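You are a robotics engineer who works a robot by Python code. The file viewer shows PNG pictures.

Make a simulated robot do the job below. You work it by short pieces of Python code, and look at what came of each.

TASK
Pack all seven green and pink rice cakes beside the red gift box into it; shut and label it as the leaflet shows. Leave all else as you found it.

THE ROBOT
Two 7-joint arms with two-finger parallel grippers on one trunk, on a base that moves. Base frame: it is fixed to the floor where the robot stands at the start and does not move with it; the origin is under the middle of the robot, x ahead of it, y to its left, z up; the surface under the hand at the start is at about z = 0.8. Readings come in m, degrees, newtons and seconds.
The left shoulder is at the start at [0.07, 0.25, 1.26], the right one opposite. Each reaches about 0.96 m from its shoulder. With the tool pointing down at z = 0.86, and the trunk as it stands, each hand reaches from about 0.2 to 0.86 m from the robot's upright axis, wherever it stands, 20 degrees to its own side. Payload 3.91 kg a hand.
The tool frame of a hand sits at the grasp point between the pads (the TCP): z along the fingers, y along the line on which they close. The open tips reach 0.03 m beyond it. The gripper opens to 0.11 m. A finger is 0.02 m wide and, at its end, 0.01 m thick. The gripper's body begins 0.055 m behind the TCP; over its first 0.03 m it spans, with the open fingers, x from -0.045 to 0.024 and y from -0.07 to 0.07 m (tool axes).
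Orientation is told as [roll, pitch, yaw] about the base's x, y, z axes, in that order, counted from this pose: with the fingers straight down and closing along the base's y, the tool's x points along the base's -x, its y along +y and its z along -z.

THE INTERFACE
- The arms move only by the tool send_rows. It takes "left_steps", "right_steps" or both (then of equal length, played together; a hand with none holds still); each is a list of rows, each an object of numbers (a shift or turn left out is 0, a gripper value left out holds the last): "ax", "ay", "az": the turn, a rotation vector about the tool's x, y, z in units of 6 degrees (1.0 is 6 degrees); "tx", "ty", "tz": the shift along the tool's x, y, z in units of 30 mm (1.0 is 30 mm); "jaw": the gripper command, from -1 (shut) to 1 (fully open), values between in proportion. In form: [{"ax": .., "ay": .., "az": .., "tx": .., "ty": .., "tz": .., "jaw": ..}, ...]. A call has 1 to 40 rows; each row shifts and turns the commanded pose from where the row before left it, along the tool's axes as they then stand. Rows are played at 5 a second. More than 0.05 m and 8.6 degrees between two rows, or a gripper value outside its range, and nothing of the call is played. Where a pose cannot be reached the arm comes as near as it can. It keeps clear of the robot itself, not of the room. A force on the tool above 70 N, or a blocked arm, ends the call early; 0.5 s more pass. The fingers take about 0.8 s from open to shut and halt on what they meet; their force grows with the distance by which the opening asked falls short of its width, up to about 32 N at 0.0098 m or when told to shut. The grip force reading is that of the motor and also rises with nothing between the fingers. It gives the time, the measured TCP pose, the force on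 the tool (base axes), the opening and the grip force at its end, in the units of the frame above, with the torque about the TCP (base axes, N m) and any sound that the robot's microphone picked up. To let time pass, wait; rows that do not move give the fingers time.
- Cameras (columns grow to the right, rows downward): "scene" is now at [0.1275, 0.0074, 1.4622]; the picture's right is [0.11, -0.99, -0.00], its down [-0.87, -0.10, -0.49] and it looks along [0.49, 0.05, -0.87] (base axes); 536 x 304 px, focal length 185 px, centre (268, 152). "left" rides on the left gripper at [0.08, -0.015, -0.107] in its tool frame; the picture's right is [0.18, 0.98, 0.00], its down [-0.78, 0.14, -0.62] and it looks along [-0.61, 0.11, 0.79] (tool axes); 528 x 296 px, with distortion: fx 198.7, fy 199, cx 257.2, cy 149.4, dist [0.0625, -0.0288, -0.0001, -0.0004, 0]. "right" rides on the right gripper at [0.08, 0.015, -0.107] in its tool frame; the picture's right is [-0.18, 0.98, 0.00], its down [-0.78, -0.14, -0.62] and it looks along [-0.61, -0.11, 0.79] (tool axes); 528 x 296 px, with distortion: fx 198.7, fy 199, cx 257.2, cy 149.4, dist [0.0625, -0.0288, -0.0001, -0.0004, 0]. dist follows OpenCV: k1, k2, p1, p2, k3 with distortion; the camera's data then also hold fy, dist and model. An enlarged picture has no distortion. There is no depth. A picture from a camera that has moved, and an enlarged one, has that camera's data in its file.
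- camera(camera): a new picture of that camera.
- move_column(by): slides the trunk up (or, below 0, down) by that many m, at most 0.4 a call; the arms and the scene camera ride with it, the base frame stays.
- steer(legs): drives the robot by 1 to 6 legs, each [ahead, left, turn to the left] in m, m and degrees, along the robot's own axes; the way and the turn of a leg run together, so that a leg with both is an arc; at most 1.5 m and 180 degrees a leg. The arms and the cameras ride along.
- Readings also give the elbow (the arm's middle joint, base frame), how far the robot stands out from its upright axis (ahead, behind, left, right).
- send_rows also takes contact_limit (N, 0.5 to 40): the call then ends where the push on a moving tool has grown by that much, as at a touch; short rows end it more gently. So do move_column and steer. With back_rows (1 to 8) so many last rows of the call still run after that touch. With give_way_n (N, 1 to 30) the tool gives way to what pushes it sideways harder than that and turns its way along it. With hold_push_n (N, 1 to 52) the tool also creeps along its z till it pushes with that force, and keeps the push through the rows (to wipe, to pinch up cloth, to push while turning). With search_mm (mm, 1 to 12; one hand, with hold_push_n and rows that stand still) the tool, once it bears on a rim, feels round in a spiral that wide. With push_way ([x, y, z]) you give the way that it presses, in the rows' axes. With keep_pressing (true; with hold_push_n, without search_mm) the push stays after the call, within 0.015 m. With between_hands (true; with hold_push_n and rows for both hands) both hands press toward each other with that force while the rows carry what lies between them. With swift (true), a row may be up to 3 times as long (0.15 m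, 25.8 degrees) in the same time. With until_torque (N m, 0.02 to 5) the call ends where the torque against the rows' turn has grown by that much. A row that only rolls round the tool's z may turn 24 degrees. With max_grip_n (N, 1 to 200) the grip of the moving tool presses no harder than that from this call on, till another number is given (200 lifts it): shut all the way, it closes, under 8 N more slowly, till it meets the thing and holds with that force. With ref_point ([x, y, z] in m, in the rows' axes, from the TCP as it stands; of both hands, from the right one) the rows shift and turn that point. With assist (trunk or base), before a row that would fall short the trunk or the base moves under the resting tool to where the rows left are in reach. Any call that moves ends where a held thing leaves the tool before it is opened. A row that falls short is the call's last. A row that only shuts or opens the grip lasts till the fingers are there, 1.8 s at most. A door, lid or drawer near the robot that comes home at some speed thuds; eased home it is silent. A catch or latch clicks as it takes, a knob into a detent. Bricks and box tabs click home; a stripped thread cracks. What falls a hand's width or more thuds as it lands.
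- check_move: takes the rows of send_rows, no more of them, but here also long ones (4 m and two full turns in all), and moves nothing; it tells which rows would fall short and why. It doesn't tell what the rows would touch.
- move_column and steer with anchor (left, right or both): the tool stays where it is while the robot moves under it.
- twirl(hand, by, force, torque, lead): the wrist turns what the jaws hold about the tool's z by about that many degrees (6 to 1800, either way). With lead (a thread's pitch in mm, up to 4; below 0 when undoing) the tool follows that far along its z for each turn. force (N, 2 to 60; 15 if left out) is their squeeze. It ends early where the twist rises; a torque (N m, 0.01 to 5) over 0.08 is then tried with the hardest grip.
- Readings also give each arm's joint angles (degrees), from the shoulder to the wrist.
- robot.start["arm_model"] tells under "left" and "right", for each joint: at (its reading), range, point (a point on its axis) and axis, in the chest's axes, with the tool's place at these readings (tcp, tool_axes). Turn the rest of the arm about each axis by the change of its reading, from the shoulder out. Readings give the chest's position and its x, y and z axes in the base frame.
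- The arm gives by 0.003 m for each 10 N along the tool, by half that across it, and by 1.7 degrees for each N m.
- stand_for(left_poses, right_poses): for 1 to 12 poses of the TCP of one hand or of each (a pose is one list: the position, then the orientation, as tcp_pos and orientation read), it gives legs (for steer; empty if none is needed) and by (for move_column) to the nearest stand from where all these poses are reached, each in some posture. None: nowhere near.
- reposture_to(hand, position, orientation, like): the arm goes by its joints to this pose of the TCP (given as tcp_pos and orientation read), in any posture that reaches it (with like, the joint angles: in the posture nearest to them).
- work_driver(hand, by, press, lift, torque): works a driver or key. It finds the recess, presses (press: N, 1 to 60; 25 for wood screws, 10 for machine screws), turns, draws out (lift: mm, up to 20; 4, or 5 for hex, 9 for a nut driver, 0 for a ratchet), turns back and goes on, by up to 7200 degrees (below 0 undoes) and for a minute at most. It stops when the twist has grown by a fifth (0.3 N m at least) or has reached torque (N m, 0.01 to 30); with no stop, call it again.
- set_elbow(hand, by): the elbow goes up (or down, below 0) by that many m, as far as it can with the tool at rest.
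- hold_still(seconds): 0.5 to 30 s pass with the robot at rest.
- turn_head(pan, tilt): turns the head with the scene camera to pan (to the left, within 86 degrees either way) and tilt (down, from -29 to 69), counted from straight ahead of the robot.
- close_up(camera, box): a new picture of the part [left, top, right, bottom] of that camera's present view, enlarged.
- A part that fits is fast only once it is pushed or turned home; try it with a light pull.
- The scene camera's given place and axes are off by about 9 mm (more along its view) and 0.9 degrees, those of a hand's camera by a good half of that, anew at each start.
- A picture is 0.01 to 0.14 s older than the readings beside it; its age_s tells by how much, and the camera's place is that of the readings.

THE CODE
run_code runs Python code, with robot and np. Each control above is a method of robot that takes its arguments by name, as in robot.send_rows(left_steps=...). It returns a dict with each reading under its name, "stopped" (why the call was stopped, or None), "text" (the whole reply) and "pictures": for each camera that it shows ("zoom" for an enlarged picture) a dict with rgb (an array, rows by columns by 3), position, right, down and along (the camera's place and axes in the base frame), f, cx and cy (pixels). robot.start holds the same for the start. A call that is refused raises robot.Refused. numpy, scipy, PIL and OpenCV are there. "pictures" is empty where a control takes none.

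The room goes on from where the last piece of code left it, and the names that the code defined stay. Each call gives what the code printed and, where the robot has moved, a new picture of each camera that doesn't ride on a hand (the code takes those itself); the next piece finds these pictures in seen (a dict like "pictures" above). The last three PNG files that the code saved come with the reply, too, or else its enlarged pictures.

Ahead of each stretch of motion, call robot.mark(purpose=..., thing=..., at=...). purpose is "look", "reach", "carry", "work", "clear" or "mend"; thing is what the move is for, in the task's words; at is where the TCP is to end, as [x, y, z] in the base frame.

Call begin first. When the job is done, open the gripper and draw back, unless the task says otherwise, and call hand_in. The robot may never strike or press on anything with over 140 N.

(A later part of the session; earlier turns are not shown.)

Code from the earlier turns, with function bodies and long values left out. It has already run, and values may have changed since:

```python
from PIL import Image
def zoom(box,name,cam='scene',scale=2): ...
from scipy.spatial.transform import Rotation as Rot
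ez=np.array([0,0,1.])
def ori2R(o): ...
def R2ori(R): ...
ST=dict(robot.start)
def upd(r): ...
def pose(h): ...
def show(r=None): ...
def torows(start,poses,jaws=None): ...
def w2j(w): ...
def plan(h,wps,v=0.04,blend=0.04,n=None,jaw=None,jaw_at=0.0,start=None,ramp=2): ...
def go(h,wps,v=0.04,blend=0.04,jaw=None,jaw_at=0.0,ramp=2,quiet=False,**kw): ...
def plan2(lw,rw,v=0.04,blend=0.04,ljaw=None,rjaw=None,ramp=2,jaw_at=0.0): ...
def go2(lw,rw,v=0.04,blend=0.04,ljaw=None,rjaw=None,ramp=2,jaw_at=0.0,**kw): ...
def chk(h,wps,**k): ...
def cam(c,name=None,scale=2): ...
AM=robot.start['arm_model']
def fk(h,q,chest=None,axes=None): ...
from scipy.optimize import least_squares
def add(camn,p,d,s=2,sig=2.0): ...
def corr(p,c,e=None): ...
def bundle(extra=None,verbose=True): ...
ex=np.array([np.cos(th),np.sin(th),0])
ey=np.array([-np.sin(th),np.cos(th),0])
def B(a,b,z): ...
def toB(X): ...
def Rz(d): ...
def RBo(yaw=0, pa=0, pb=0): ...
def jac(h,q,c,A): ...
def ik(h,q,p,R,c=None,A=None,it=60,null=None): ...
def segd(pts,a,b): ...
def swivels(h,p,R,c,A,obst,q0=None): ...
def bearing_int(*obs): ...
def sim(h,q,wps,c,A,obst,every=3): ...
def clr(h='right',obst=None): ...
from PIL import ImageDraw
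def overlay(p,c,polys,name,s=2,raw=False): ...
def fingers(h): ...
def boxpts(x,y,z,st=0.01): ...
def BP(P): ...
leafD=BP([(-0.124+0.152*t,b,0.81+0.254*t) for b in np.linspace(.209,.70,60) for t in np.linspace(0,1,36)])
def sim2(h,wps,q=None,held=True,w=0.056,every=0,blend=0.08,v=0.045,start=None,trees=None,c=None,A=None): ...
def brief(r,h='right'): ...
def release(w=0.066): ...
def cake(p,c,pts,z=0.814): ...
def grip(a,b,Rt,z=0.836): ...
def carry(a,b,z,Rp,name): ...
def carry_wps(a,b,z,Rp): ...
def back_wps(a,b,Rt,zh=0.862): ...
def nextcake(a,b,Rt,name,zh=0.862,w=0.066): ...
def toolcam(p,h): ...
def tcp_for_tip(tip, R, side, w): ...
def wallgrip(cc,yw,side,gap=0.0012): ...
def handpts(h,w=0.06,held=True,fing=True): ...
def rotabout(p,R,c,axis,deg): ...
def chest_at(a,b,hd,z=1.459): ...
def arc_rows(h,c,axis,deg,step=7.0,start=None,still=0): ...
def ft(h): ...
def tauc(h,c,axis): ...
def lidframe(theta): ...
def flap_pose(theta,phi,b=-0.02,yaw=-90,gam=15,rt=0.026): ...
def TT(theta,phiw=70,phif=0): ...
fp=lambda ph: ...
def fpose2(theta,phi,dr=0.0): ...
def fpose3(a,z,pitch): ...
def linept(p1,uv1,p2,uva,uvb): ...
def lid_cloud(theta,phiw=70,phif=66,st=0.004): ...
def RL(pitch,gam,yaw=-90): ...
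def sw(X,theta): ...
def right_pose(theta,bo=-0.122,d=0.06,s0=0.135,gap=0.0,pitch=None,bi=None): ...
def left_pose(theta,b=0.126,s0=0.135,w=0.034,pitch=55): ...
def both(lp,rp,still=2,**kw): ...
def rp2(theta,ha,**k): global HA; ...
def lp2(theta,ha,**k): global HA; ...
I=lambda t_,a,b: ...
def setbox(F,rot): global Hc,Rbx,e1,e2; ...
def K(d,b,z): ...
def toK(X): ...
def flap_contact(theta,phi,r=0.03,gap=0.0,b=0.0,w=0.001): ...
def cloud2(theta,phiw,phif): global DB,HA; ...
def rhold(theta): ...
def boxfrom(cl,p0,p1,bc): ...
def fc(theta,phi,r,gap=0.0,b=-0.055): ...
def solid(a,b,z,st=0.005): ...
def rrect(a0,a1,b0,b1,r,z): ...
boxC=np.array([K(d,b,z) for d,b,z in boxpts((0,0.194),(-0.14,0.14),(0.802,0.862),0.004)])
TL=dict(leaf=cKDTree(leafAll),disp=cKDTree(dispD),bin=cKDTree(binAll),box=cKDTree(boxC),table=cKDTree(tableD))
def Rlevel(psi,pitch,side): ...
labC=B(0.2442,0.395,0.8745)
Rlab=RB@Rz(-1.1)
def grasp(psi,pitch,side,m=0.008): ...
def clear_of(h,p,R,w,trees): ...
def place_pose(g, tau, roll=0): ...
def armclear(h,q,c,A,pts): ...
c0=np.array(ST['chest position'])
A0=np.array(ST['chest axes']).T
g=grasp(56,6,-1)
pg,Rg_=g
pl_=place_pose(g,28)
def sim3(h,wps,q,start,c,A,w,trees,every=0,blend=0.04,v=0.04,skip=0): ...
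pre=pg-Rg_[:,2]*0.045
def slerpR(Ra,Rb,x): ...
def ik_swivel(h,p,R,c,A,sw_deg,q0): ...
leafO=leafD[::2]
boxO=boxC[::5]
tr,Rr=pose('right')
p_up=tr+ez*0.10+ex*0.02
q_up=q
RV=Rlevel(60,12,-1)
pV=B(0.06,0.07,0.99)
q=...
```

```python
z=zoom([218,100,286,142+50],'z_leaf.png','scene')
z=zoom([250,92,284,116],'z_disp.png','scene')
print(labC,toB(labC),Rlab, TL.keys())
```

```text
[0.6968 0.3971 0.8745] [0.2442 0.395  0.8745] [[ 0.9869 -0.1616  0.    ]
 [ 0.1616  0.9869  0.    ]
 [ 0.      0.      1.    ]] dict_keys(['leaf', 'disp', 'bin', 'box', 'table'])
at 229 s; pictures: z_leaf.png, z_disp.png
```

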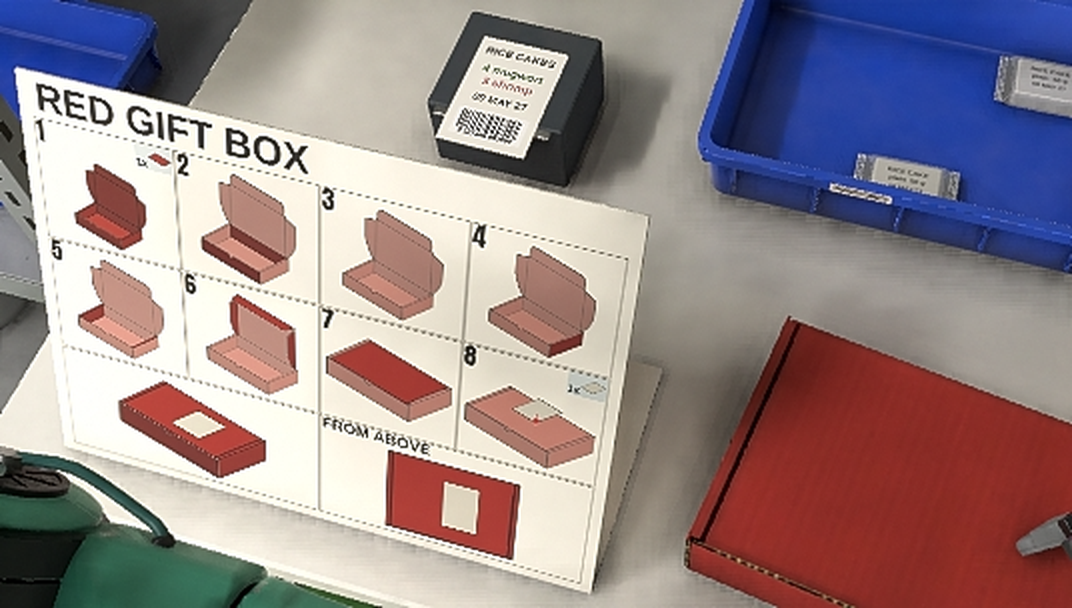

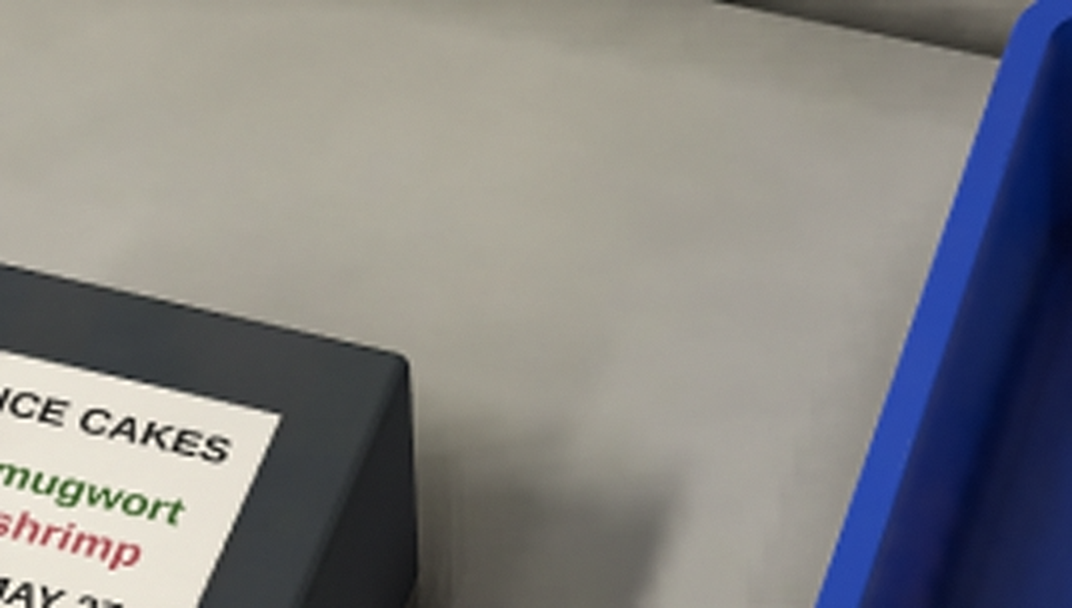

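```python
cL,AL_=np.array(ST['chest position'])+[0,0,-0.21],np.array(ST['chest axes']).T
print(c0,A0, AL_)
def tipp(a,b,z,psi,pitch):
    R=Rlevel(psi,pitch,-1); return B(a,b,z)-0.03*R[:,2],R
g=grasp(56,6,-1); print(toB(g[0]+0.03*g[1][:,2]))
print(clear_of('right',*g,0.025,TL))
pV=B(0.06,0.07,0.99); RV=Rlevel(60,12,-1)
qV=ik('right',[91,46,-129,117,-54,-33,46],pV,RV,cL,AL_)[0]; print(qV)
for psi,pt1,pt2 in[(56,16,11),(60,16,11),(62,18,12)]:
    w=[tipp(0.175,0.27,0.925,psi+2,pt1+2),tipp(0.193,0.335,0.8765,psi,pt2+2),tipp(0.196,0.36,0.875,psi,pt2),grasp(psi,6,-1)]
    print(psi,[clear_of('right',*x,0.03,TL) for x in w])
    sim3('right',w,qV,(pV,RV),cL,AL_,0.03,TL,v=0.02)
```

```text
[ 0.0135 -0.0677  1.4558] [[ 0.9344 -0.3561  0.0026]
 [ 0.3561  0.9344 -0.0003]
 [-0.0023  0.0012  1.    ]] [[ 0.9344 -0.3561  0.0026]
 [ 0.3561  0.9344 -0.0003]
 [-0.0023  0.0012  1.    ]]
[0.1996 0.4039 0.8745]
{'leaf': 0.014, 'disp': 0.009, 'bin': 0.032, 'box': 0.043, 'table': 0.027}
[  91.3356   46.2758 -129.0698  117.2542  -53.9453  -32.7113   45.9706]
56 [{'leaf': 0.048, 'disp': 0.091, 'bin': 0.068, 'box': 0.055, 'table': 0.097}, {'leaf': 0.032, 'disp': 0.022, 'bin': 0.026, 'box': 0.023, 'table': 0.04}, {'leaf': 0.021, 'disp': 0.013, 'bin': 0.023, 'box': 0.019, 'table': 0.035}, {'leaf': 0.014, 'disp': 0.011, 'bin': 0.032, 'box': 0.043, 'table': 0.027}]
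   21 rows err 0.000 min [  69.   -3. -129.   51.  -62.  -33.   45.] max [  91.   45. -116.  117.  -37.  -28.   64.] 
     {'leaf': (0.008, [0.18, 0.36, 0.88]), 'disp': (0.011, [0.18, 0.36, 0.88]), 'bin': (0.022, [0.18, 0.34, 0.88]), 'box': (0.019, [0.18, 0.34, 0.88]), 'table': (0.027, [0.18, 0.38, 0.88]), 'arm': (0.027, [0.18, 0.32, 0.88])}
60 [{'leaf': 0.057, 'disp': 0.091, 'bin': 0.063, 'box': 0.055, 'table': 0.097}, {'leaf': 0.04, 'disp': 0.021, 'bin': 0.016, 'box': 0.022, 'table': 0.04}, {'leaf': 0.03, 'disp': 0.012, 'bin': 0.012, 'box': 0.017, 'table': 0.035}, {'leaf': 0.014, 'disp': 0.011, 'bin': 0.023, 'box': 0.038, 'table': 0.027}]
   21 rows err 0.000 min [  68.   -2. -129.   49.  -76.  -33.   46.] max [  91.   45. -113.  116.  -46.  -22.   74.] 
     {'leaf': (0.013, [0.18, 0.37, 0.88]), 'disp': (0.011, [0.18, 0.38, 0.88]), 'bin': (0.012, [0.18, 0.34, 0.88]), 'box': (0.015, [0.18, 0.34, 0.88]), 'table': (0.027, [0.18, 0.38, 0.88]), 'arm': (0.022, [0.18, 0.32, 0.88])}
62 [{'leaf': 0.059, 'disp': 0.091, 'bin': 0.064, 'box': 0.059, 'table': 0.1}, {'leaf': 0.044, 'disp': 0.021, 'bin': 0.01, 'box': 0.025, 'table': 0.042}, {'leaf': 0.035, 'disp': 0.012, 'bin': 0.007, 'box': 0.021, 'table': 0.037}, {'leaf': 0.017, 'disp': 0.011, 'bin': 0.018, 'box': 0.035, 'table': 0.027}]
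   21 rows err 0.000 min [  67.   -2. -129.   48.  -85.  -33.   46.] max [  91.   45. -109.  116.  -47.  -18.   80.] 
     {'leaf': (0.017, [0.19, 0.38, 0.88]), 'disp': (0.011, [0.19, 0.38, 0.88]), 'bin': (0.006, [0.18, 0.34, 0.88]), 'box': (0.019, [0.18, 0.34, 0.88]), 'table': (0.027, [0.19, 0.38, 0.88]), 'arm': (0.024, [0.18, 0.32, 0.88])}
at 229 s; pictures: none, as the robot has not moved
```

```python
def planview(items,name,a0=-0.2,a1=0.5,b0=-0.15,b1=0.6,S=1300):
    W,H=int((b1-b0)*S),int((a1-a0)*S); im=Image.new('RGB',(W,H),'white'); d=ImageDraw.Draw(im)
    for pts,col in items:
        for X in pts:
            x=toB(X); u,v=(b1-x[1])*S,(a1-x[0])*S; d.point([(u,v),(u+1,v),(u,v+1)],fill=col)
    for a in np.arange(-0.2,0.5,0.1): d.line([(0,(a1-a)*S),(W,(a1-a)*S)],fill=(220,220,220)); d.text((2,(a1-a)*S),'%.1f'%a,fill='black')
    for b in np.arange(-0.1,0.6,0.1): d.line([((b1-b)*S,0),((b1-b)*S,H)],fill=(220,220,220)); d.text(((b1-b)*S,2),'%.1f'%b,fill='black')
    im.save(name)
def nearest(h,p,R,w,k):
    hp=handpts(h,w,False); H=p+hp@R.T; d,i=TL[k].query(H); j=d.argmin(); return round(d[j],3),hp[j].round(3),toB(TL[k].data[i[j]]).round(3)
for k in TL: print(k,nearest('right',*g,0.025,k))
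lf=TL['leaf'].data
planview([(lf[lf[:,2]<0.96],'gray'),(TL['disp'].data,'black'),(TL['bin'].data,'blue'),(TL['box'].data,'red'),(g[0]+handpts('right',0.025,False)@g[1].T,'green')],'plan.png')
z=zoom([275,145,330,200],'z_leafback.png','scene')
```

```text
leaf (np.float64(0.014), array([-0.07,  0.03, -0.14]), array([0.04 , 0.288, 0.866]))
disp (np.float64(0.009), array([0.01 , 0.012, 0.03 ]), array([0.21 , 0.398, 0.87 ]))
bin (np.float64(0.032), array([ 0.1  ,  0.015, -0.101]), array([0.236, 0.222, 0.873]))
box (np.float64(0.043), array([ 0.04 ,  0.024, -0.23 ]), array([0.08 , 0.126, 0.862]))
table (np.float64(0.027), array([-0.019,  0.056, -0.055]), array([0.133, 0.34 , 0.801]))
at 229 s; pictures: plan.png, z_leafback.png
```

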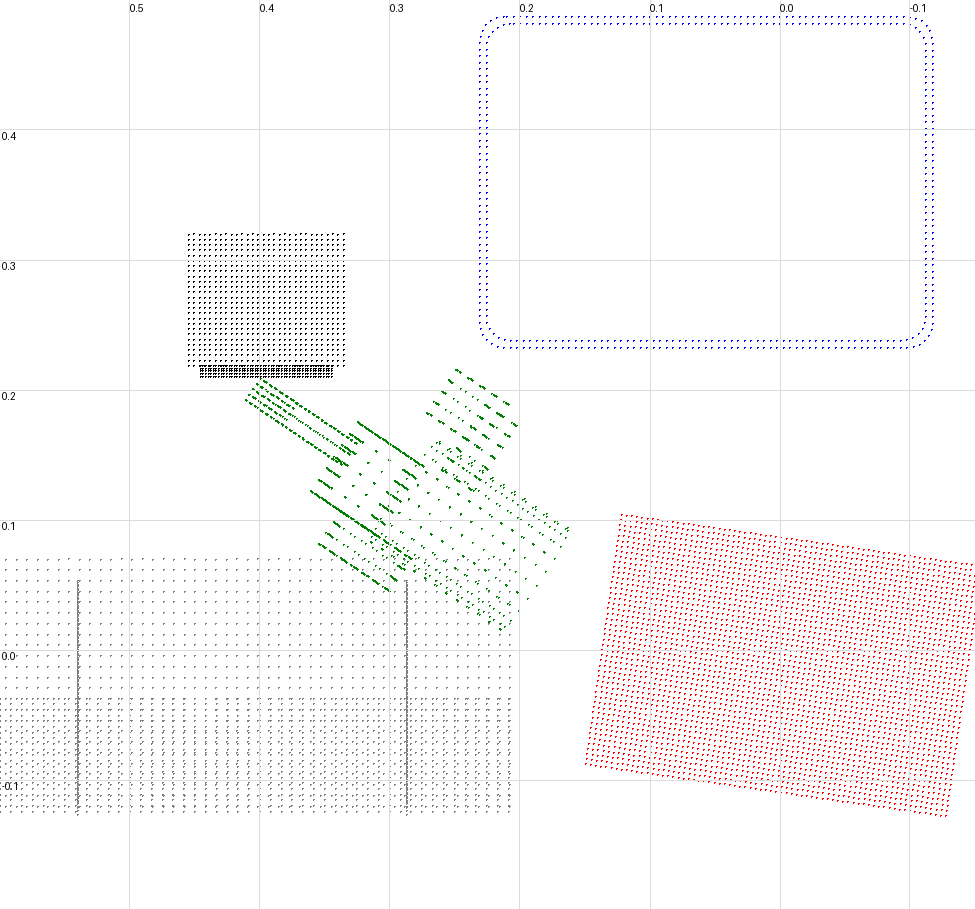

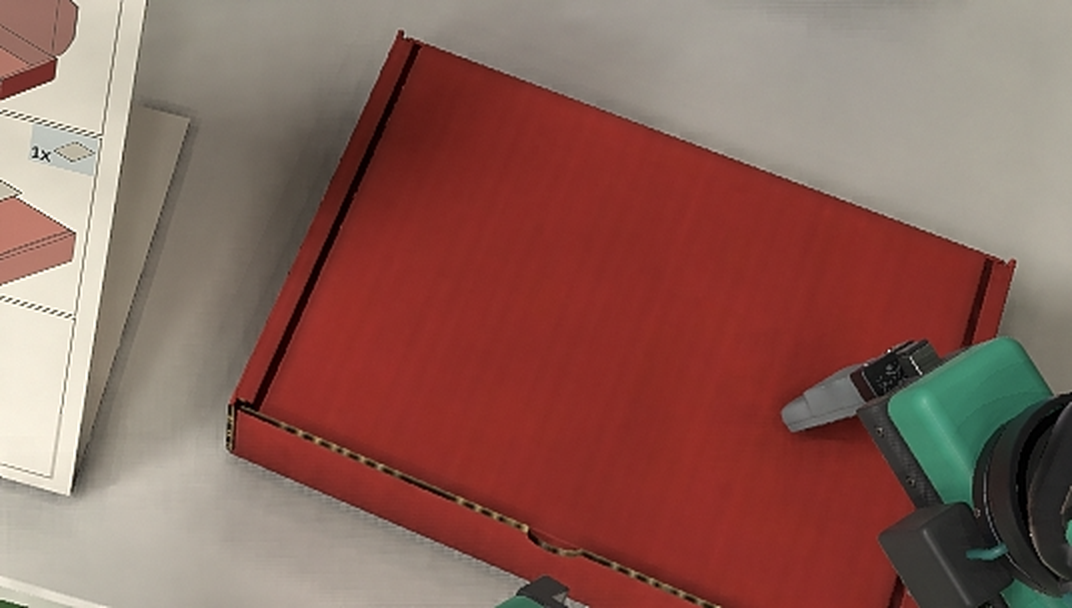

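```python
for psi in(56,58):
    w=[tipp(0.170,0.27,0.93,psi+1,18),tipp(0.192,0.335,0.8765,psi,16),tipp(0.198,0.39,0.875,psi,12),grasp(psi,6,-1)]
    print(psi,[clear_of('right',*x,0.04,TL) for x in w])
    sim3('right',w,qV,(pV,RV),cL,AL_,0.04,TL,v=0.015,blend=0.02,every=5)
# left hand's way
qL=np.array(ST['left_joint angles'])
wl=[(B(-0.17,0.12,1.06),RL(35,0)),(B(-0.05,0.36,1.14),RL(25,0))]
print(R2ori(pose('left')[1]),R2ori(RL(25,0)))
qLw=sim3('left',wl,qL,pose('left'),c0,A0,0.0,TL,every=3,v=0.045,blend=0.08,skip=1)
print(ik('left',qLw,*wl[-1],cL,AL_)[:3])
```

```text
56 [{'leaf': 0.039, 'disp': 0.095, 'bin': 0.077, 'box': 0.058, 'table': 0.1}, {'leaf': 0.033, 'disp': 0.024, 'bin': 0.028, 'box': 0.035, 'table': 0.045}, {'leaf': 0.009, 'disp': 0.015, 'bin': 0.026, 'box': 0.042, 'table': 0.037}, {'leaf': 0.014, 'disp': 0.012, 'bin': 0.032, 'box': 0.043, 'table': 0.027}]
     [0.06 0.07 0.99] [  91.   45. -129.  117.  -53.  -33.   46.] e0.000 elb [-0.07 -0.39  1.24]
     [0.09 0.13 0.97] [  91.   35. -128.  108.  -45.  -34.   45.] e0.000 elb [-0.03 -0.32  1.24]
     [0.13 0.2  0.95] [  89.   24. -127.   97.  -38.  -32.   45.] e0.000 elb [-0.01 -0.25  1.23]
     [0.16 0.26 0.93] [  86.   15. -126.   84.  -35.  -29.   46.] e0.000 elb [-0.   -0.18  1.21]
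     [0.18 0.31 0.89] [  78.    6. -122.   69.  -41.  -27.   50.] e0.000 elb [-0.02 -0.13  1.15]
     [0.18 0.37 0.88] [  70.   -2. -116.   54.  -57.  -27.   60.] e0.000 elb [-0.04 -0.07  1.1 ]
     [0.18 0.38 0.88] [  69.   -3. -116.   51.  -62.  -29.   64.] e0.000 elb [-0.05 -0.07  1.09]
   28 rows err 0.000 min [  69.   -3. -129.   51.  -62.  -34.   45.] max [  91.   45. -116.  117.  -34.  -26.   64.] 
     {'leaf': (0.008, [0.18, 0.37, 0.88]), 'disp': (0.012, [0.18, 0.38, 0.88]), 'bin': (0.023, [0.18, 0.36, 0.88]), 'box': (0.033, [0.18, 0.34, 0.88]), 'table': (0.027, [0.18, 0.38, 0.88]), 'arm': (0.034, [0.18, 0.38, 0.88])}
58 [{'leaf': 0.044, 'disp': 0.095, 'bin': 0.074, 'box': 0.059, 'table': 0.1}, {'leaf': 0.037, 'disp': 0.024, 'bin': 0.023, 'box': 0.034, 'table': 0.045}, {'leaf': 0.014, 'disp': 0.015, 'bin': 0.021, 'box': 0.039, 'table': 0.037}, {'leaf': 0.012, 'disp': 0.012, 'bin': 0.027, 'box': 0.04, 'table': 0.027}]
     [0.06 0.07 0.99] [  91.   45. -129.  117.  -53.  -33.   46.] e0.000 elb [-0.07 -0.39  1.24]
     [0.09 0.13 0.97] [  90.   35. -128.  108.  -46.  -33.   45.] e0.000 elb [-0.03 -0.32  1.24]
     [0.13 0.2  0.95] [  89.   25. -126.   97.  -41.  -30.   46.] e0.000 elb [-0.01 -0.26  1.23]
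     [0.16 0.26 0.93] [  86.   15. -125.   84.  -39.  -26.   48.] e0.000 elb [-0.   -0.19  1.21]
     [0.18 0.31 0.89] [  77.    7. -120.   68.  -46.  -24.   52.] e0.000 elb [-0.02 -0.13  1.15]
     [0.18 0.37 0.88] [  69.   -1. -114.   53.  -64.  -25.   64.] e0.000 elb [-0.04 -0.08  1.1 ]
     [0.18 0.38 0.88] [  68.   -3. -114.   50.  -69.  -27.   69.] e0.000 elb [-0.05 -0.07  1.09]
   28 rows err 0.000 min [  68.   -3. -129.   50.  -69.  -33.   45.] max [  91.   45. -114.  117.  -38.  -23.   69.] 
     {'leaf': (0.01, [0.18, 0.37, 0.88]), 'disp': (0.012, [0.18, 0.38, 0.88]), 'bin': (0.018, [0.18, 0.36, 0.88]), 'box': (0.032, [0.18, 0.34, 0.88]), 'table': (0.027, [0.18, 0.38, 0.88]), 'arm': (0.032, [0.18, 0.38, 0.88])}
[  43.8  -14.4 -101.4] [ 25.    0.  -79.6]
     [-0.18  0.    0.95] [  35.   15. -104.  107.  -11.  -64.   -1.] e0.000 elb [-0.29  0.44  1.13]
     [-0.17  0.08  1.02] [ 38.  20. -98. 122.  -1. -88.  -3.] e0.000 elb [-0.28  0.48  1.15]
     [-0.14  0.18  1.08] [ 44.  30. -89. 131.  13. -94.  -8.] e0.000 elb [-0.28  0.55  1.2 ]
     [-0.09  0.29  1.12] [ 52.  46. -80. 130.  32. -83. -19.] e0.000 elb [-0.32  0.63  1.28]
     [-0.05  0.36  1.14] [ 56.  54. -76. 125.  45. -77. -29.] e0.000 elb [-0.34  0.66  1.32]
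   13 rows err 0.000 min [  35.   15. -104.  107.  -11.  -97.  -29.] max [ 56.  54. -76. 131.  45. -64.  -1.] 
     {'leaf': (0.077, [-0.05, 0.36, 1.14]), 'disp': (0.341, [-0.05, 0.36, 1.14]), 'bin': (0.375, [-0.09, 0.29, 1.12]), 'box': (0.095, [-0.18, 0.02, 0.96]), 'table': (0.134, [-0.18, 0.02, 0.96]), 'arm': (0.242, [-0.18, 0.0, 0.95])}
(array([ 76.8541,  52.8397, -62.9074, 128.6325,  71.751 , -95.8246, -30.5536]), np.float64(3.41130660241617e-05), np.float64(0.004116440820269417))
at 229 s; pictures: none, as the robot has not moved
```

```python
def campose(h,p,R):
    s=1 if h=='right' else -1
    return dict(position=p+R@[0.08,0.015*s,-0.107],right=R@[-0.18*s,0.98,0],down=R@[-0.78,-0.14*s,-0.62],along=R@[-0.61,-0.11*s,0.79],f=199,cx=257,cy=149)
for P,R in[(B(-0.05,0.36,1.14),RL(25,0)),(B(-0.03,0.33,1.14),RL(35,0)),(B(-0.02,0.30,1.15),RL(40,0))]:
    c=campose('left',P,R); X=B(0.19,0.39,0.8745); d=X-c['position']; cb=toB(c['position'])
    t=(0.027-cb[0])/(0.19-cb[0])
    print(cb.round(3),'px',257+199*(d@c['right'])/(d@c['along']),149+199*(d@c['down'])/(d@c['along']),'z over leaflet top',cb[2]+t*(0.8745-cb[2]),'dist',np.linalg.norm(d), clear_of('left',P,R,0,TL)['leaf'])
for psi in(56,58,60):
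    for m in(0.008,0,-0.008,-0.016):
        print(psi,m,clear_of('right',*grasp(psi,6,-1,m),0.03,TL))
```

```text
[-0.109  0.44   1.231] px 311.38487583015103 37.850848621507254 z over leaflet top 1.0687678814238086 dist 0.4675712513307065 0.077
[-0.104  0.41   1.219] px 277.52698096287577 11.439773415176859 z over leaflet top 1.065744787137919 dist 0.45315323843104777 0.066
[-0.1    0.38   1.222] px 257.3427690326011 -14.456312654016614 z over leaflet top 1.0698204681638992 dist 0.45314263517116654 0.067
56 0.008 {'leaf': 0.014, 'disp': 0.011, 'bin': 0.032, 'box': 0.043, 'table': 0.027}
56 0 {'leaf': 0.008, 'disp': 0.011, 'bin': 0.027, 'box': 0.035, 'table': 0.027}
56 -0.008 {'leaf': 0.007, 'disp': 0.011, 'bin': 0.023, 'box': 0.027, 'table': 0.027}
56 -0.016 {'leaf': 0.012, 'disp': 0.011, 'bin': 0.02, 'box': 0.019, 'table': 0.027}
58 0.008 {'leaf': 0.012, 'disp': 0.011, 'bin': 0.027, 'box': 0.04, 'table': 0.027}
58 0 {'leaf': 0.01, 'disp': 0.011, 'bin': 0.023, 'box': 0.032, 'table': 0.027}
58 -0.008 {'leaf': 0.013, 'disp': 0.011, 'bin': 0.019, 'box': 0.024, 'table': 0.027}
58 -0.016 {'leaf': 0.017, 'disp': 0.011, 'bin': 0.016, 'box': 0.017, 'table': 0.027}
60 0.008 {'leaf': 0.014, 'disp': 0.011, 'bin': 0.023, 'box': 0.038, 'table': 0.027}
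60 0 {'leaf': 0.014, 'disp': 0.011, 'bin': 0.019, 'box': 0.03, 'table': 0.027}
60 -0.008 {'leaf': 0.019, 'disp': 0.011, 'bin': 0.015, 'box': 0.022, 'table': 0.027}
60 -0.016 {'leaf': 0.022, 'disp': 0.011, 'bin': 0.011, 'box': 0.014, 'table': 0.027}
at 229 s; pictures: none, as the robot has not moved
```

```python
pr,Rr=pose('right')
p_up=pr+0.10*ez+0.02*ex
wl=[(B(-0.16,0.12,1.08),RL(32,0)),(B(-0.01,0.34,1.15),RL(18,0))]
qLw=sim3('left',wl,qL,pose('left'),c0,A0,0.0,TL,v=0.045,blend=0.08,skip=1)
print(ik('left',qLw,*wl[-1],cL,AL_)[:3])
robot.mark(purpose='clear',thing='lid of the red gift box',at=p_up.tolist())
r=go2(wl,[(pr+0.05*ez,Rr),(p_up,Rr)],v=0.045,blend=0.08)
print(ft('right'))
z=zoom([275,145,330,200],'z_box.png','scene')
pl=cam('left','l_wait.png'); prr=cam('right','r_up.png')
```

```text
13 rows err 0.000 min [  35.   15. -104.  107.  -10.  -99.  -35.] max [ 58.  46. -71. 129.  53. -64.  -1.] 
     {'leaf': (0.063, [-0.02, 0.33, 1.15]), 'disp': (0.322, [-0.01, 0.34, 1.15]), 'bin': (0.354, [-0.03, 0.31, 1.14]), 'box': (0.096, [-0.18, 0.02, 0.97]), 'table': (0.136, [-0.18, 0.02, 0.97]), 'arm': (0.241, [-0.16, 0.11, 1.06])}
(array([  76.776 ,   43.3205,  -60.0828,  117.7557,   74.8043, -103.4262,  -33.4103]), np.float64(1.439602059648137e-06), np.float64(8.038642343369442e-05))
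stopped: None
left [0.4566, 0.2957, 1.1464] [18.1, -0.2, -79.6] F [0.2, 0.0, 0.4] open 0.001 g 0.1 elb [0.1212, 0.5336, 1.2997] q [56.6, 45.5, -70.2, 116.9, 52.4, -85.1, -34.3]
right [0.5017, -0.16, 0.9734] [-14.3, 0.4, 146.6] F [0.3, 0.0, -0.2] open 0.1002 g 0.1 elb [0.4121, -0.5403, 1.2887] q [38.3, 60.0, -79.7, 117.4, -137.4, 59.1, 119.3]
  | left joints allow a turn about the tool's z of: [150.0, -250.0]
  | right joints allow a turn about the tool's z of: [110.0, -330.0]
  | robot x, y, heading: [0.0097, -0.0641, 20.9]
(array([ 0.3, -0.1, -0.2]), array([ 0.01, -0.  ,  0.01]))
at 232 s; pictures: scene, z_box.png, l_wait.png, r_up.png
```

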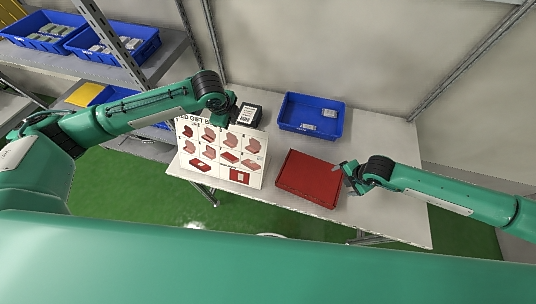

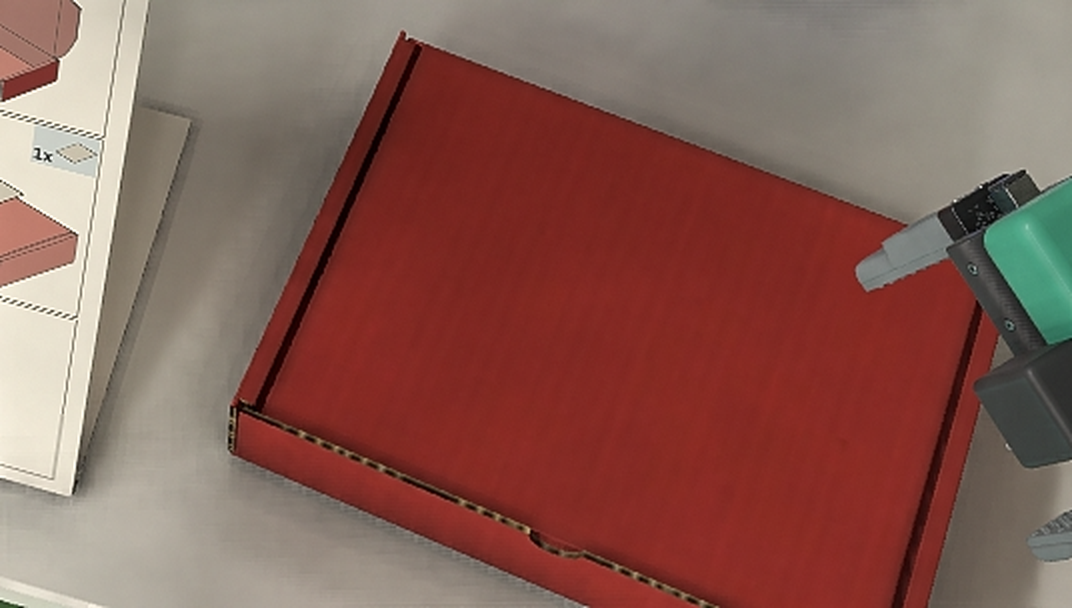

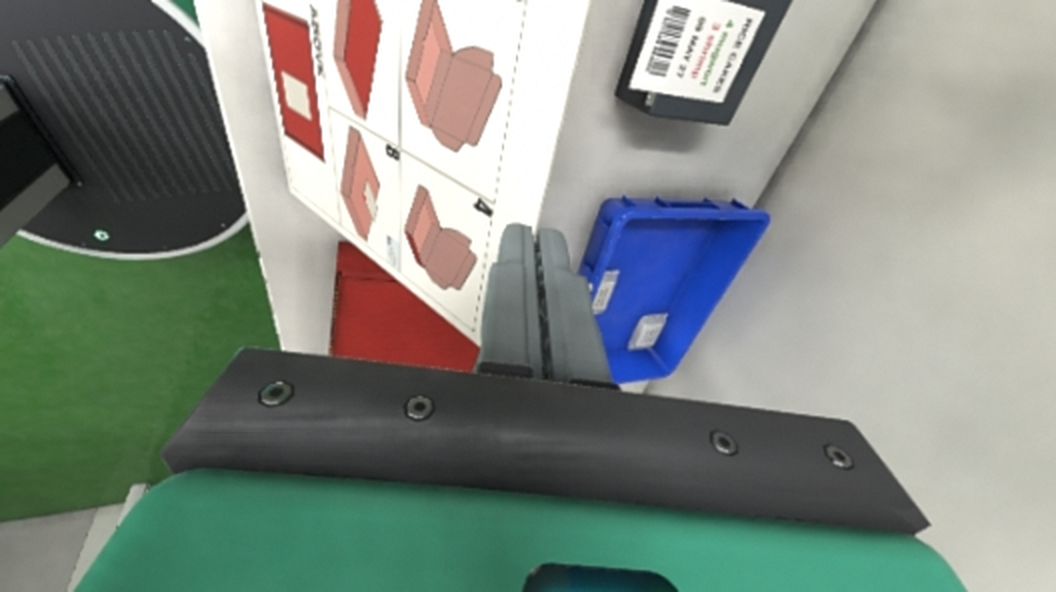

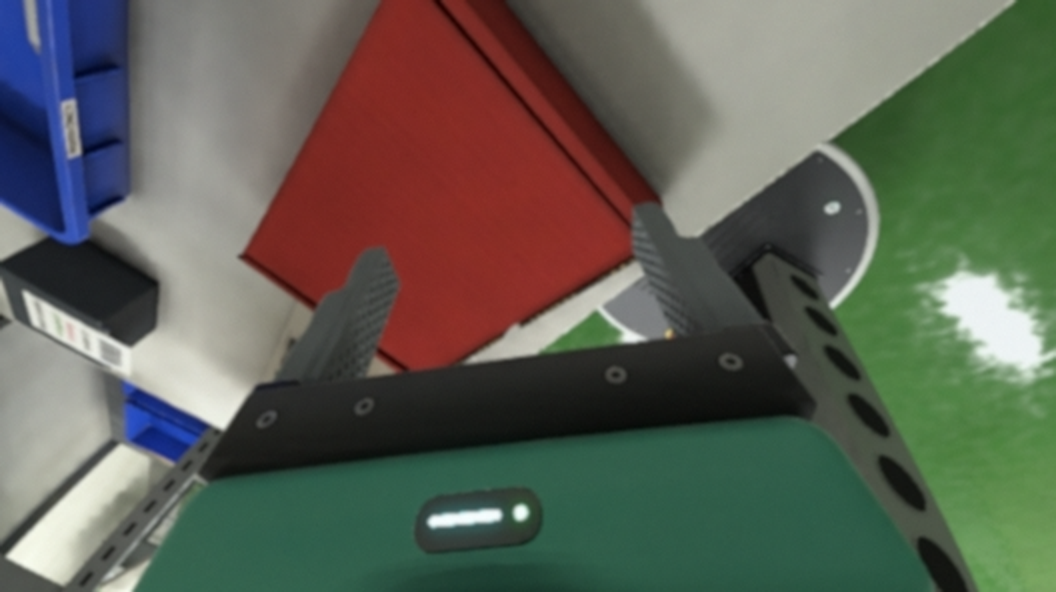

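```python
labc=[labC+Rlab@[x,y,0] for x,y in[(-.0575,-.0375),(-.0575,.0375),(.0575,.0375),(.0575,-.0375),(-.0575,-.0375)]]
boxc=[K(0,.14,.86),K(0,-.14,.86),K(.193,-.14,.86),K(.193,.14,.86),K(0,.14,.86)]
zl=zoom([290,0,410,68],'zl.png','left'); overlay(zl,'left',[labc],'zl_o.png')
zs=zoom([226,98,276,132],'zs.png','scene'); overlay(zs,'scene',[labc],'zs_o.png')
zb=zoom([262,140,372,215],'zb.png','scene'); overlay(zb,'scene',[boxc],'zb_o.png')
```

```text
at 232 s; pictures: zs_o.png, zb.png, zb_o.png
```

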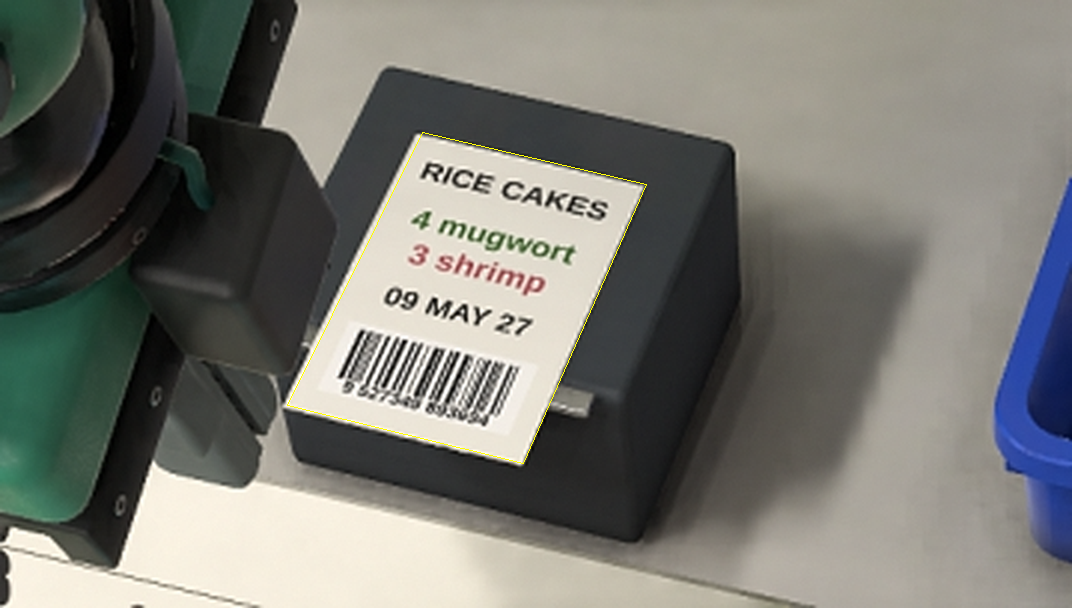

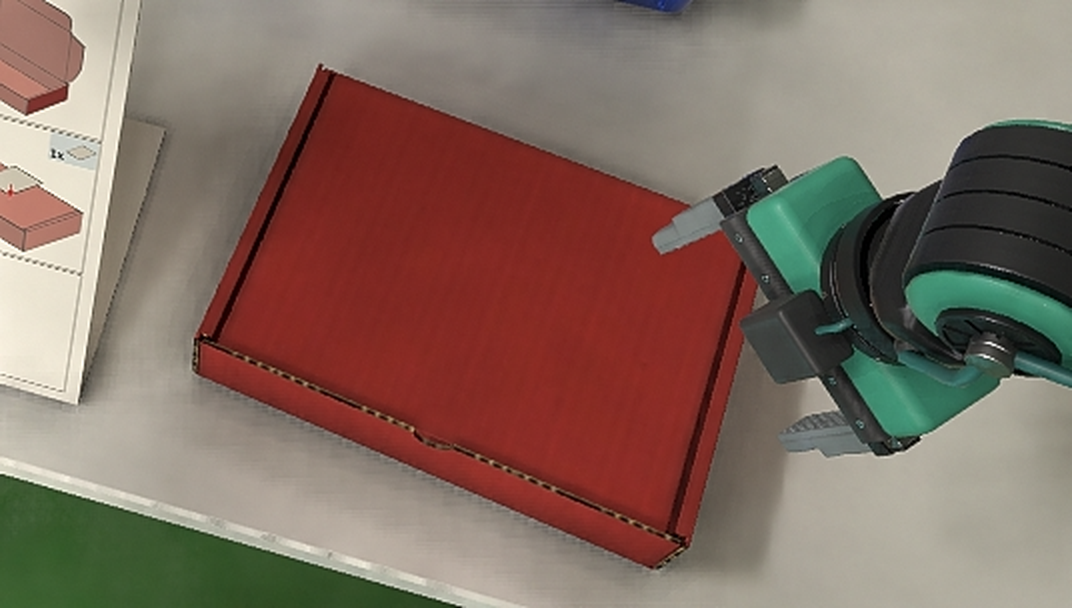

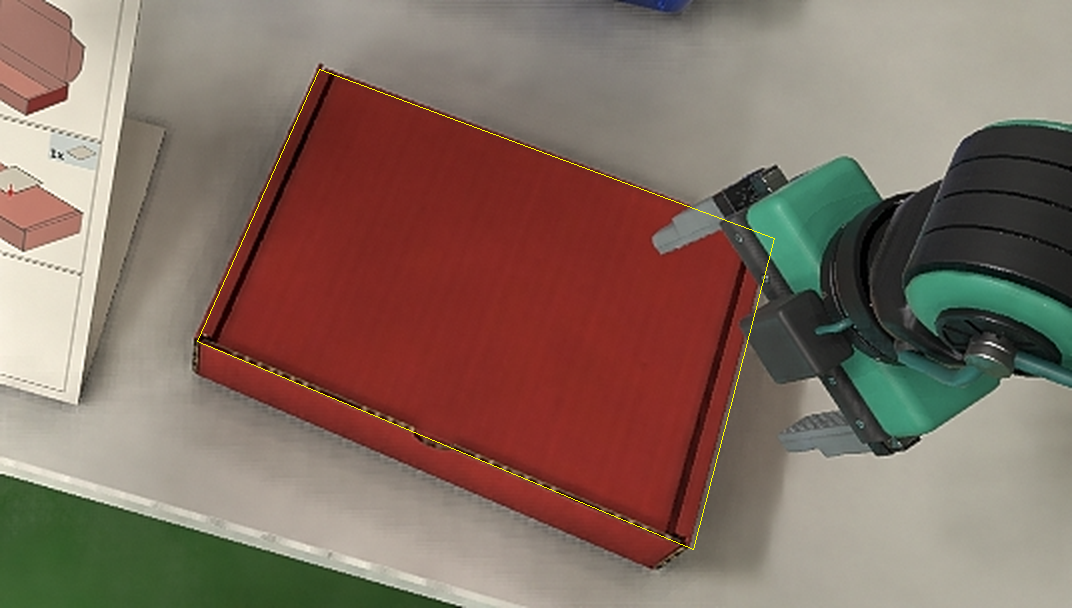

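View zl_o.png

```text
The path zl_o.png is not an absolute path, it should start with `/`. Maybe you meant /zl_o.png?
```

```python
import os; print(os.getcwd())
overlay(zl,'left',[labc],'zl_o.png')
qR=np.array(ST['right_joint angles']); c0,A0=np.array(ST['chest position']),np.array(ST['chest axes']).T
qT=ik('right',[67,35,-129,91,-79,-43,64],pV,RV,c0,A0); print(qT[:3])
HP=handpts('right',0.1,False); Lp=pose('left')[0]+handpts('left',0,False)@pose('left')[1].T
from scipy.spatial import cKDTree
TLf=cKDTree(Lp)
for s in np.linspace(0,1,11):
    q=qR+(qT[0]-qR)*s; t,R,P,_=fk('right',q,c0,A0); H=t+HP@R.T
    print(toB(t).round(3),{k:round(float(T.query(H)[0].min()),3) for k,T in TL.items()},round(TLf.query(H)[0].min(),3))
print(R2ori(RV),pV)
```

```text
/workdir/runs/start0
(array([  66.9765,   34.8498, -129.0427,   90.7862,  -78.9095,  -42.9191,   63.5877]), np.float64(3.347893456092871e-06), np.float64(0.0014560344795526141))
[-0.05  -0.118  0.976] {'leaf': 0.267, 'disp': 0.47, 'bin': 0.247, 'box': 0.072, 'table': 0.131} 0.352
[-0.06  -0.076  0.965] {'leaf': 0.225, 'disp': 0.438, 'bin': 0.258, 'box': 0.053, 'table': 0.114} 0.331
[-0.067 -0.037  0.959] {'leaf': 0.184, 'disp': 0.411, 'bin': 0.266, 'box': 0.043, 'table': 0.104} 0.313
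[-0.07  -0.003  0.958] {'leaf': 0.15, 'disp': 0.388, 'bin': 0.255, 'box': 0.037, 'table': 0.098} 0.294
[-0.068  0.025  0.959] {'leaf': 0.124, 'disp': 0.37, 'bin': 0.246, 'box': 0.035, 'table': 0.096} 0.278
[-0.061  0.048  0.962] {'leaf': 0.104, 'disp': 0.354, 'bin': 0.238, 'box': 0.036, 'table': 0.097} 0.257
[-0.047  0.065  0.966] {'leaf': 0.091, 'disp': 0.34, 'bin': 0.228, 'box': 0.038, 'table': 0.099} 0.239
[-0.027  0.075  0.97 ] {'leaf': 0.083, 'disp': 0.328, 'bin': 0.215, 'box': 0.041, 'table': 0.102} 0.228
[-0.002  0.08   0.975] {'leaf': 0.083, 'disp': 0.318, 'bin': 0.198, 'box': 0.045, 'table': 0.106} 0.224
[0.027 0.078 0.981] {'leaf': 0.093, 'disp': 0.311, 'bin': 0.181, 'box': 0.052, 'table': 0.113} 0.229
[0.06 0.07 0.99] {'leaf': 0.109, 'disp': 0.297, 'bin': 0.164, 'box': 0.063, 'table': 0.124} 0.24
[-78.    0.  160.4] [0.5743 0.0442 0.99  ]
at 232 s; pictures: zl_o.png
```

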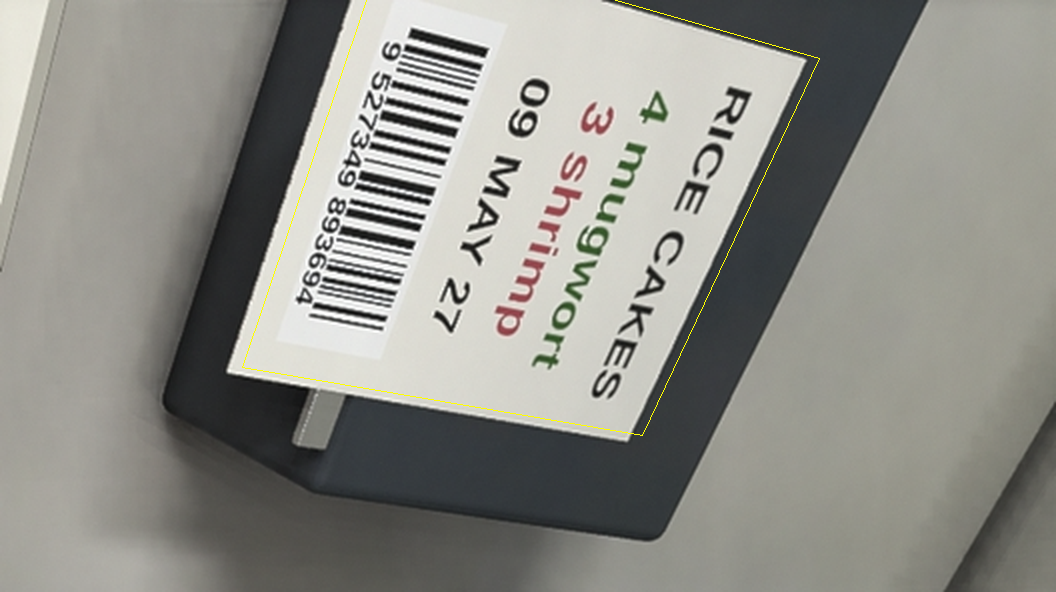

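```python
pV=B(0.06,0.07,1.005)
qT=ik('right',[67,35,-129,91,-79,-43,64],pV,RV,c0,A0)[0]
robot.mark(purpose='reach',thing='label on the dispenser',at=pV.tolist())
r=upd(robot.reposture_to(hand='right',position=pV.tolist(),orientation=list(map(float,R2ori(RV))),like=qT.round(1).tolist()))
show(r); print(toB(pose('right')[0]))
if not r['stopped'] and np.abs(np.array(ST['right_joint angles'])-qT).max()<30:
    r=upd(robot.move_column(by=-0.21,anchor='both')); show(r); print(toB(pose('right')[0]),toB(pose('left')[0]),ST['chest position'])
p=cam('scene','s.png'); prr=cam('right','r.png')
```

```text
stopped: None
left [0.457, 0.2958, 1.1463] [18.2, -0.2, -79.6] F [0.0, -0.2, -0.3] open 0.001 g 0.1 elb [0.1226, 0.5318, 1.3001] q [56.7, 45.5, -70.2, 117.0, 52.3, -85.2, -34.2]
right [0.5752, 0.0453, 1.0051] [-78.0, 0.0, 160.5] F [-0.1, -0.4, -0.3] open 0.1002 g 0.0 elb [0.523, -0.3859, 1.3158] q [66.8, 37.4, -125.9, 94.0, -78.3, -40.1, 60.5]
  | robot x, y, heading: [0.0097, -0.0641, 20.9]
[0.0611 0.0709 1.0051]
stopped: None
left [0.4571, 0.296, 1.1464] [18.2, -0.2, -79.6] F [0.9, 0.3, -0.4] open 0.001 g 0.1 elb [0.1713, 0.5414, 1.1843] q [75.9, 43.3, -59.5, 119.0, 74.1, -103.6, -32.6]
right [0.5744, 0.0442, 1.0058] [-77.8, -0.1, 160.5] F [-0.1, 0.5, -0.2] open 0.1002 g 0.0 elb [0.5268, -0.4461, 1.243] q [91.3, 48.4, -126.4, 119.3, -50.6, -30.7, 41.9]
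  | robot x, y, heading: [0.0097, -0.0641, 20.9]
[0.0601 0.07   1.0058] [-0.0098  0.3388  1.1464] [0.0137, -0.0657, 1.2486]
at 238 s; pictures: scene, s.png, r.png
```

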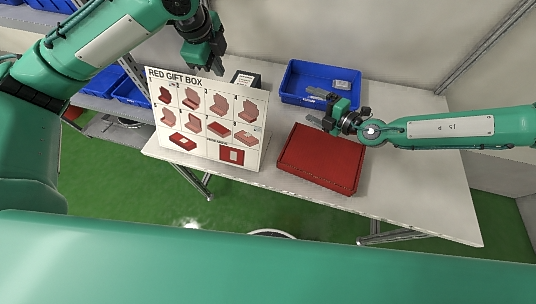

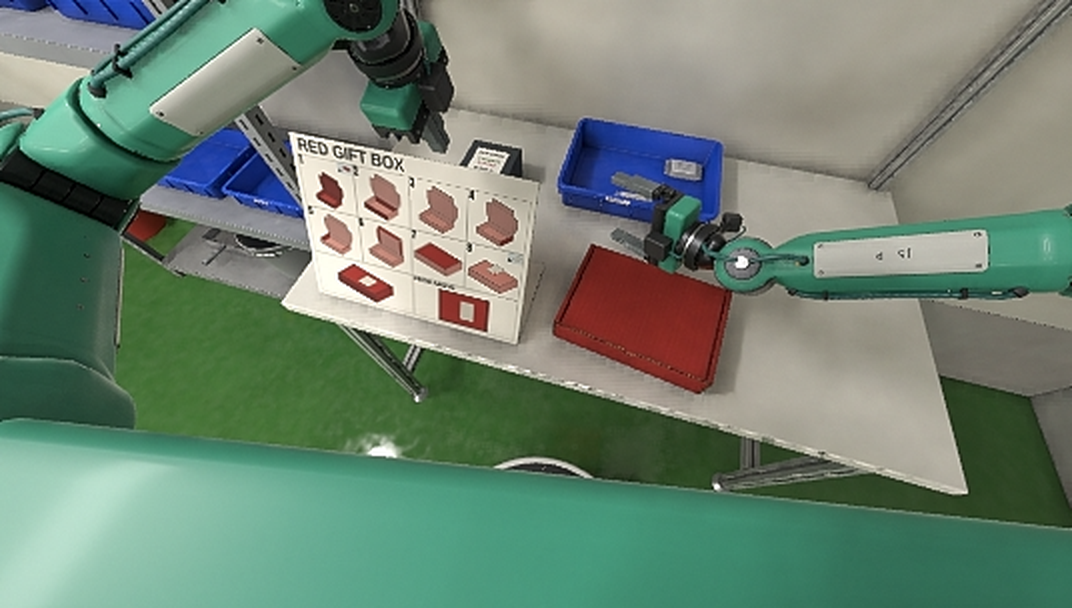

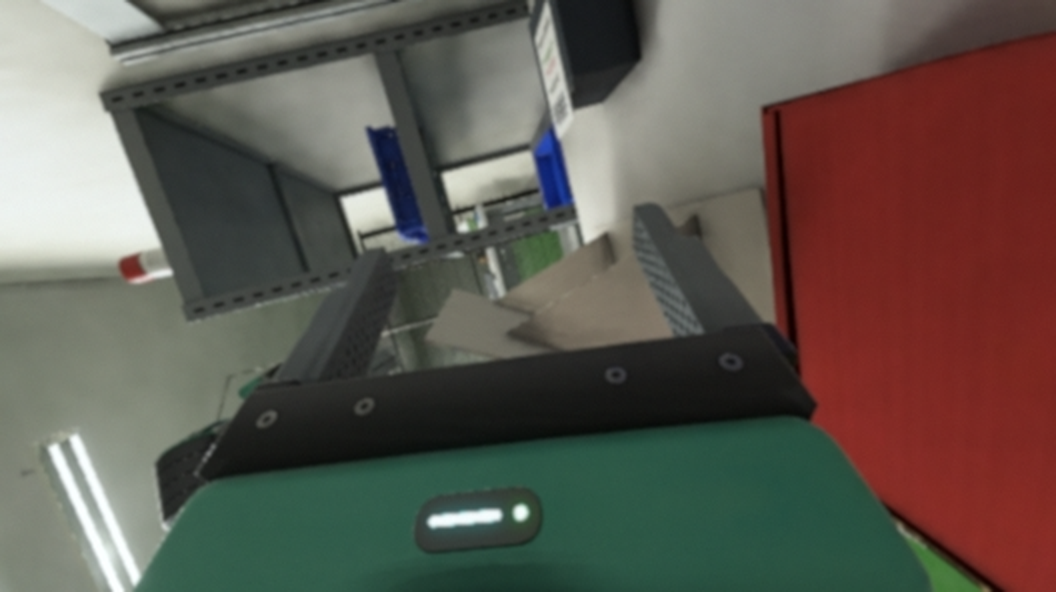

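```python
rib=[B(0.056,0.2875,0.806),B(0.027,0.2875,0.912)]
zr=zoom([200,80,400,190],'zr.png','right'); overlay(zr,'right',[rib,labc,[B(0.069,0.209,0.806),B(0.069,0.62,0.806)]],'zr_o.png')
zr2=zoom([240,0,360,75],'zr2.png','right'); overlay(zr2,'right',[labc],'zr2_o.png')
zh=zoom([295,80,395,150],'zh.png','scene')
pr,Rr=pose('right')
def boxedges(p,R,x,y,z):
    import itertools
    C={k:p+R@[x[k[0]],y[k[1]],z[k[2]]] for k in itertools.product((0,1),repeat=3)}
    return [[C[a],C[b]] for a in C for b in C if a<b and sum(i!=j for i,j in zip(a,b))==1]
overlay(zh,'scene',boxedges(pr,Rr,(-.07,-.04),(-.03,.03),(-.14,-.08))+boxedges(pr,Rr,(.06,.10),(-.005,.035),(-.135,-.09)),'zh_o.png')
from PIL import Image
for n in['zr_o.png','zr2_o.png','zh_o.png']: Image.open(n).save(n)
```

```text
at 238 s; pictures: zr_o.png, zr2_o.png, zh_o.png
```

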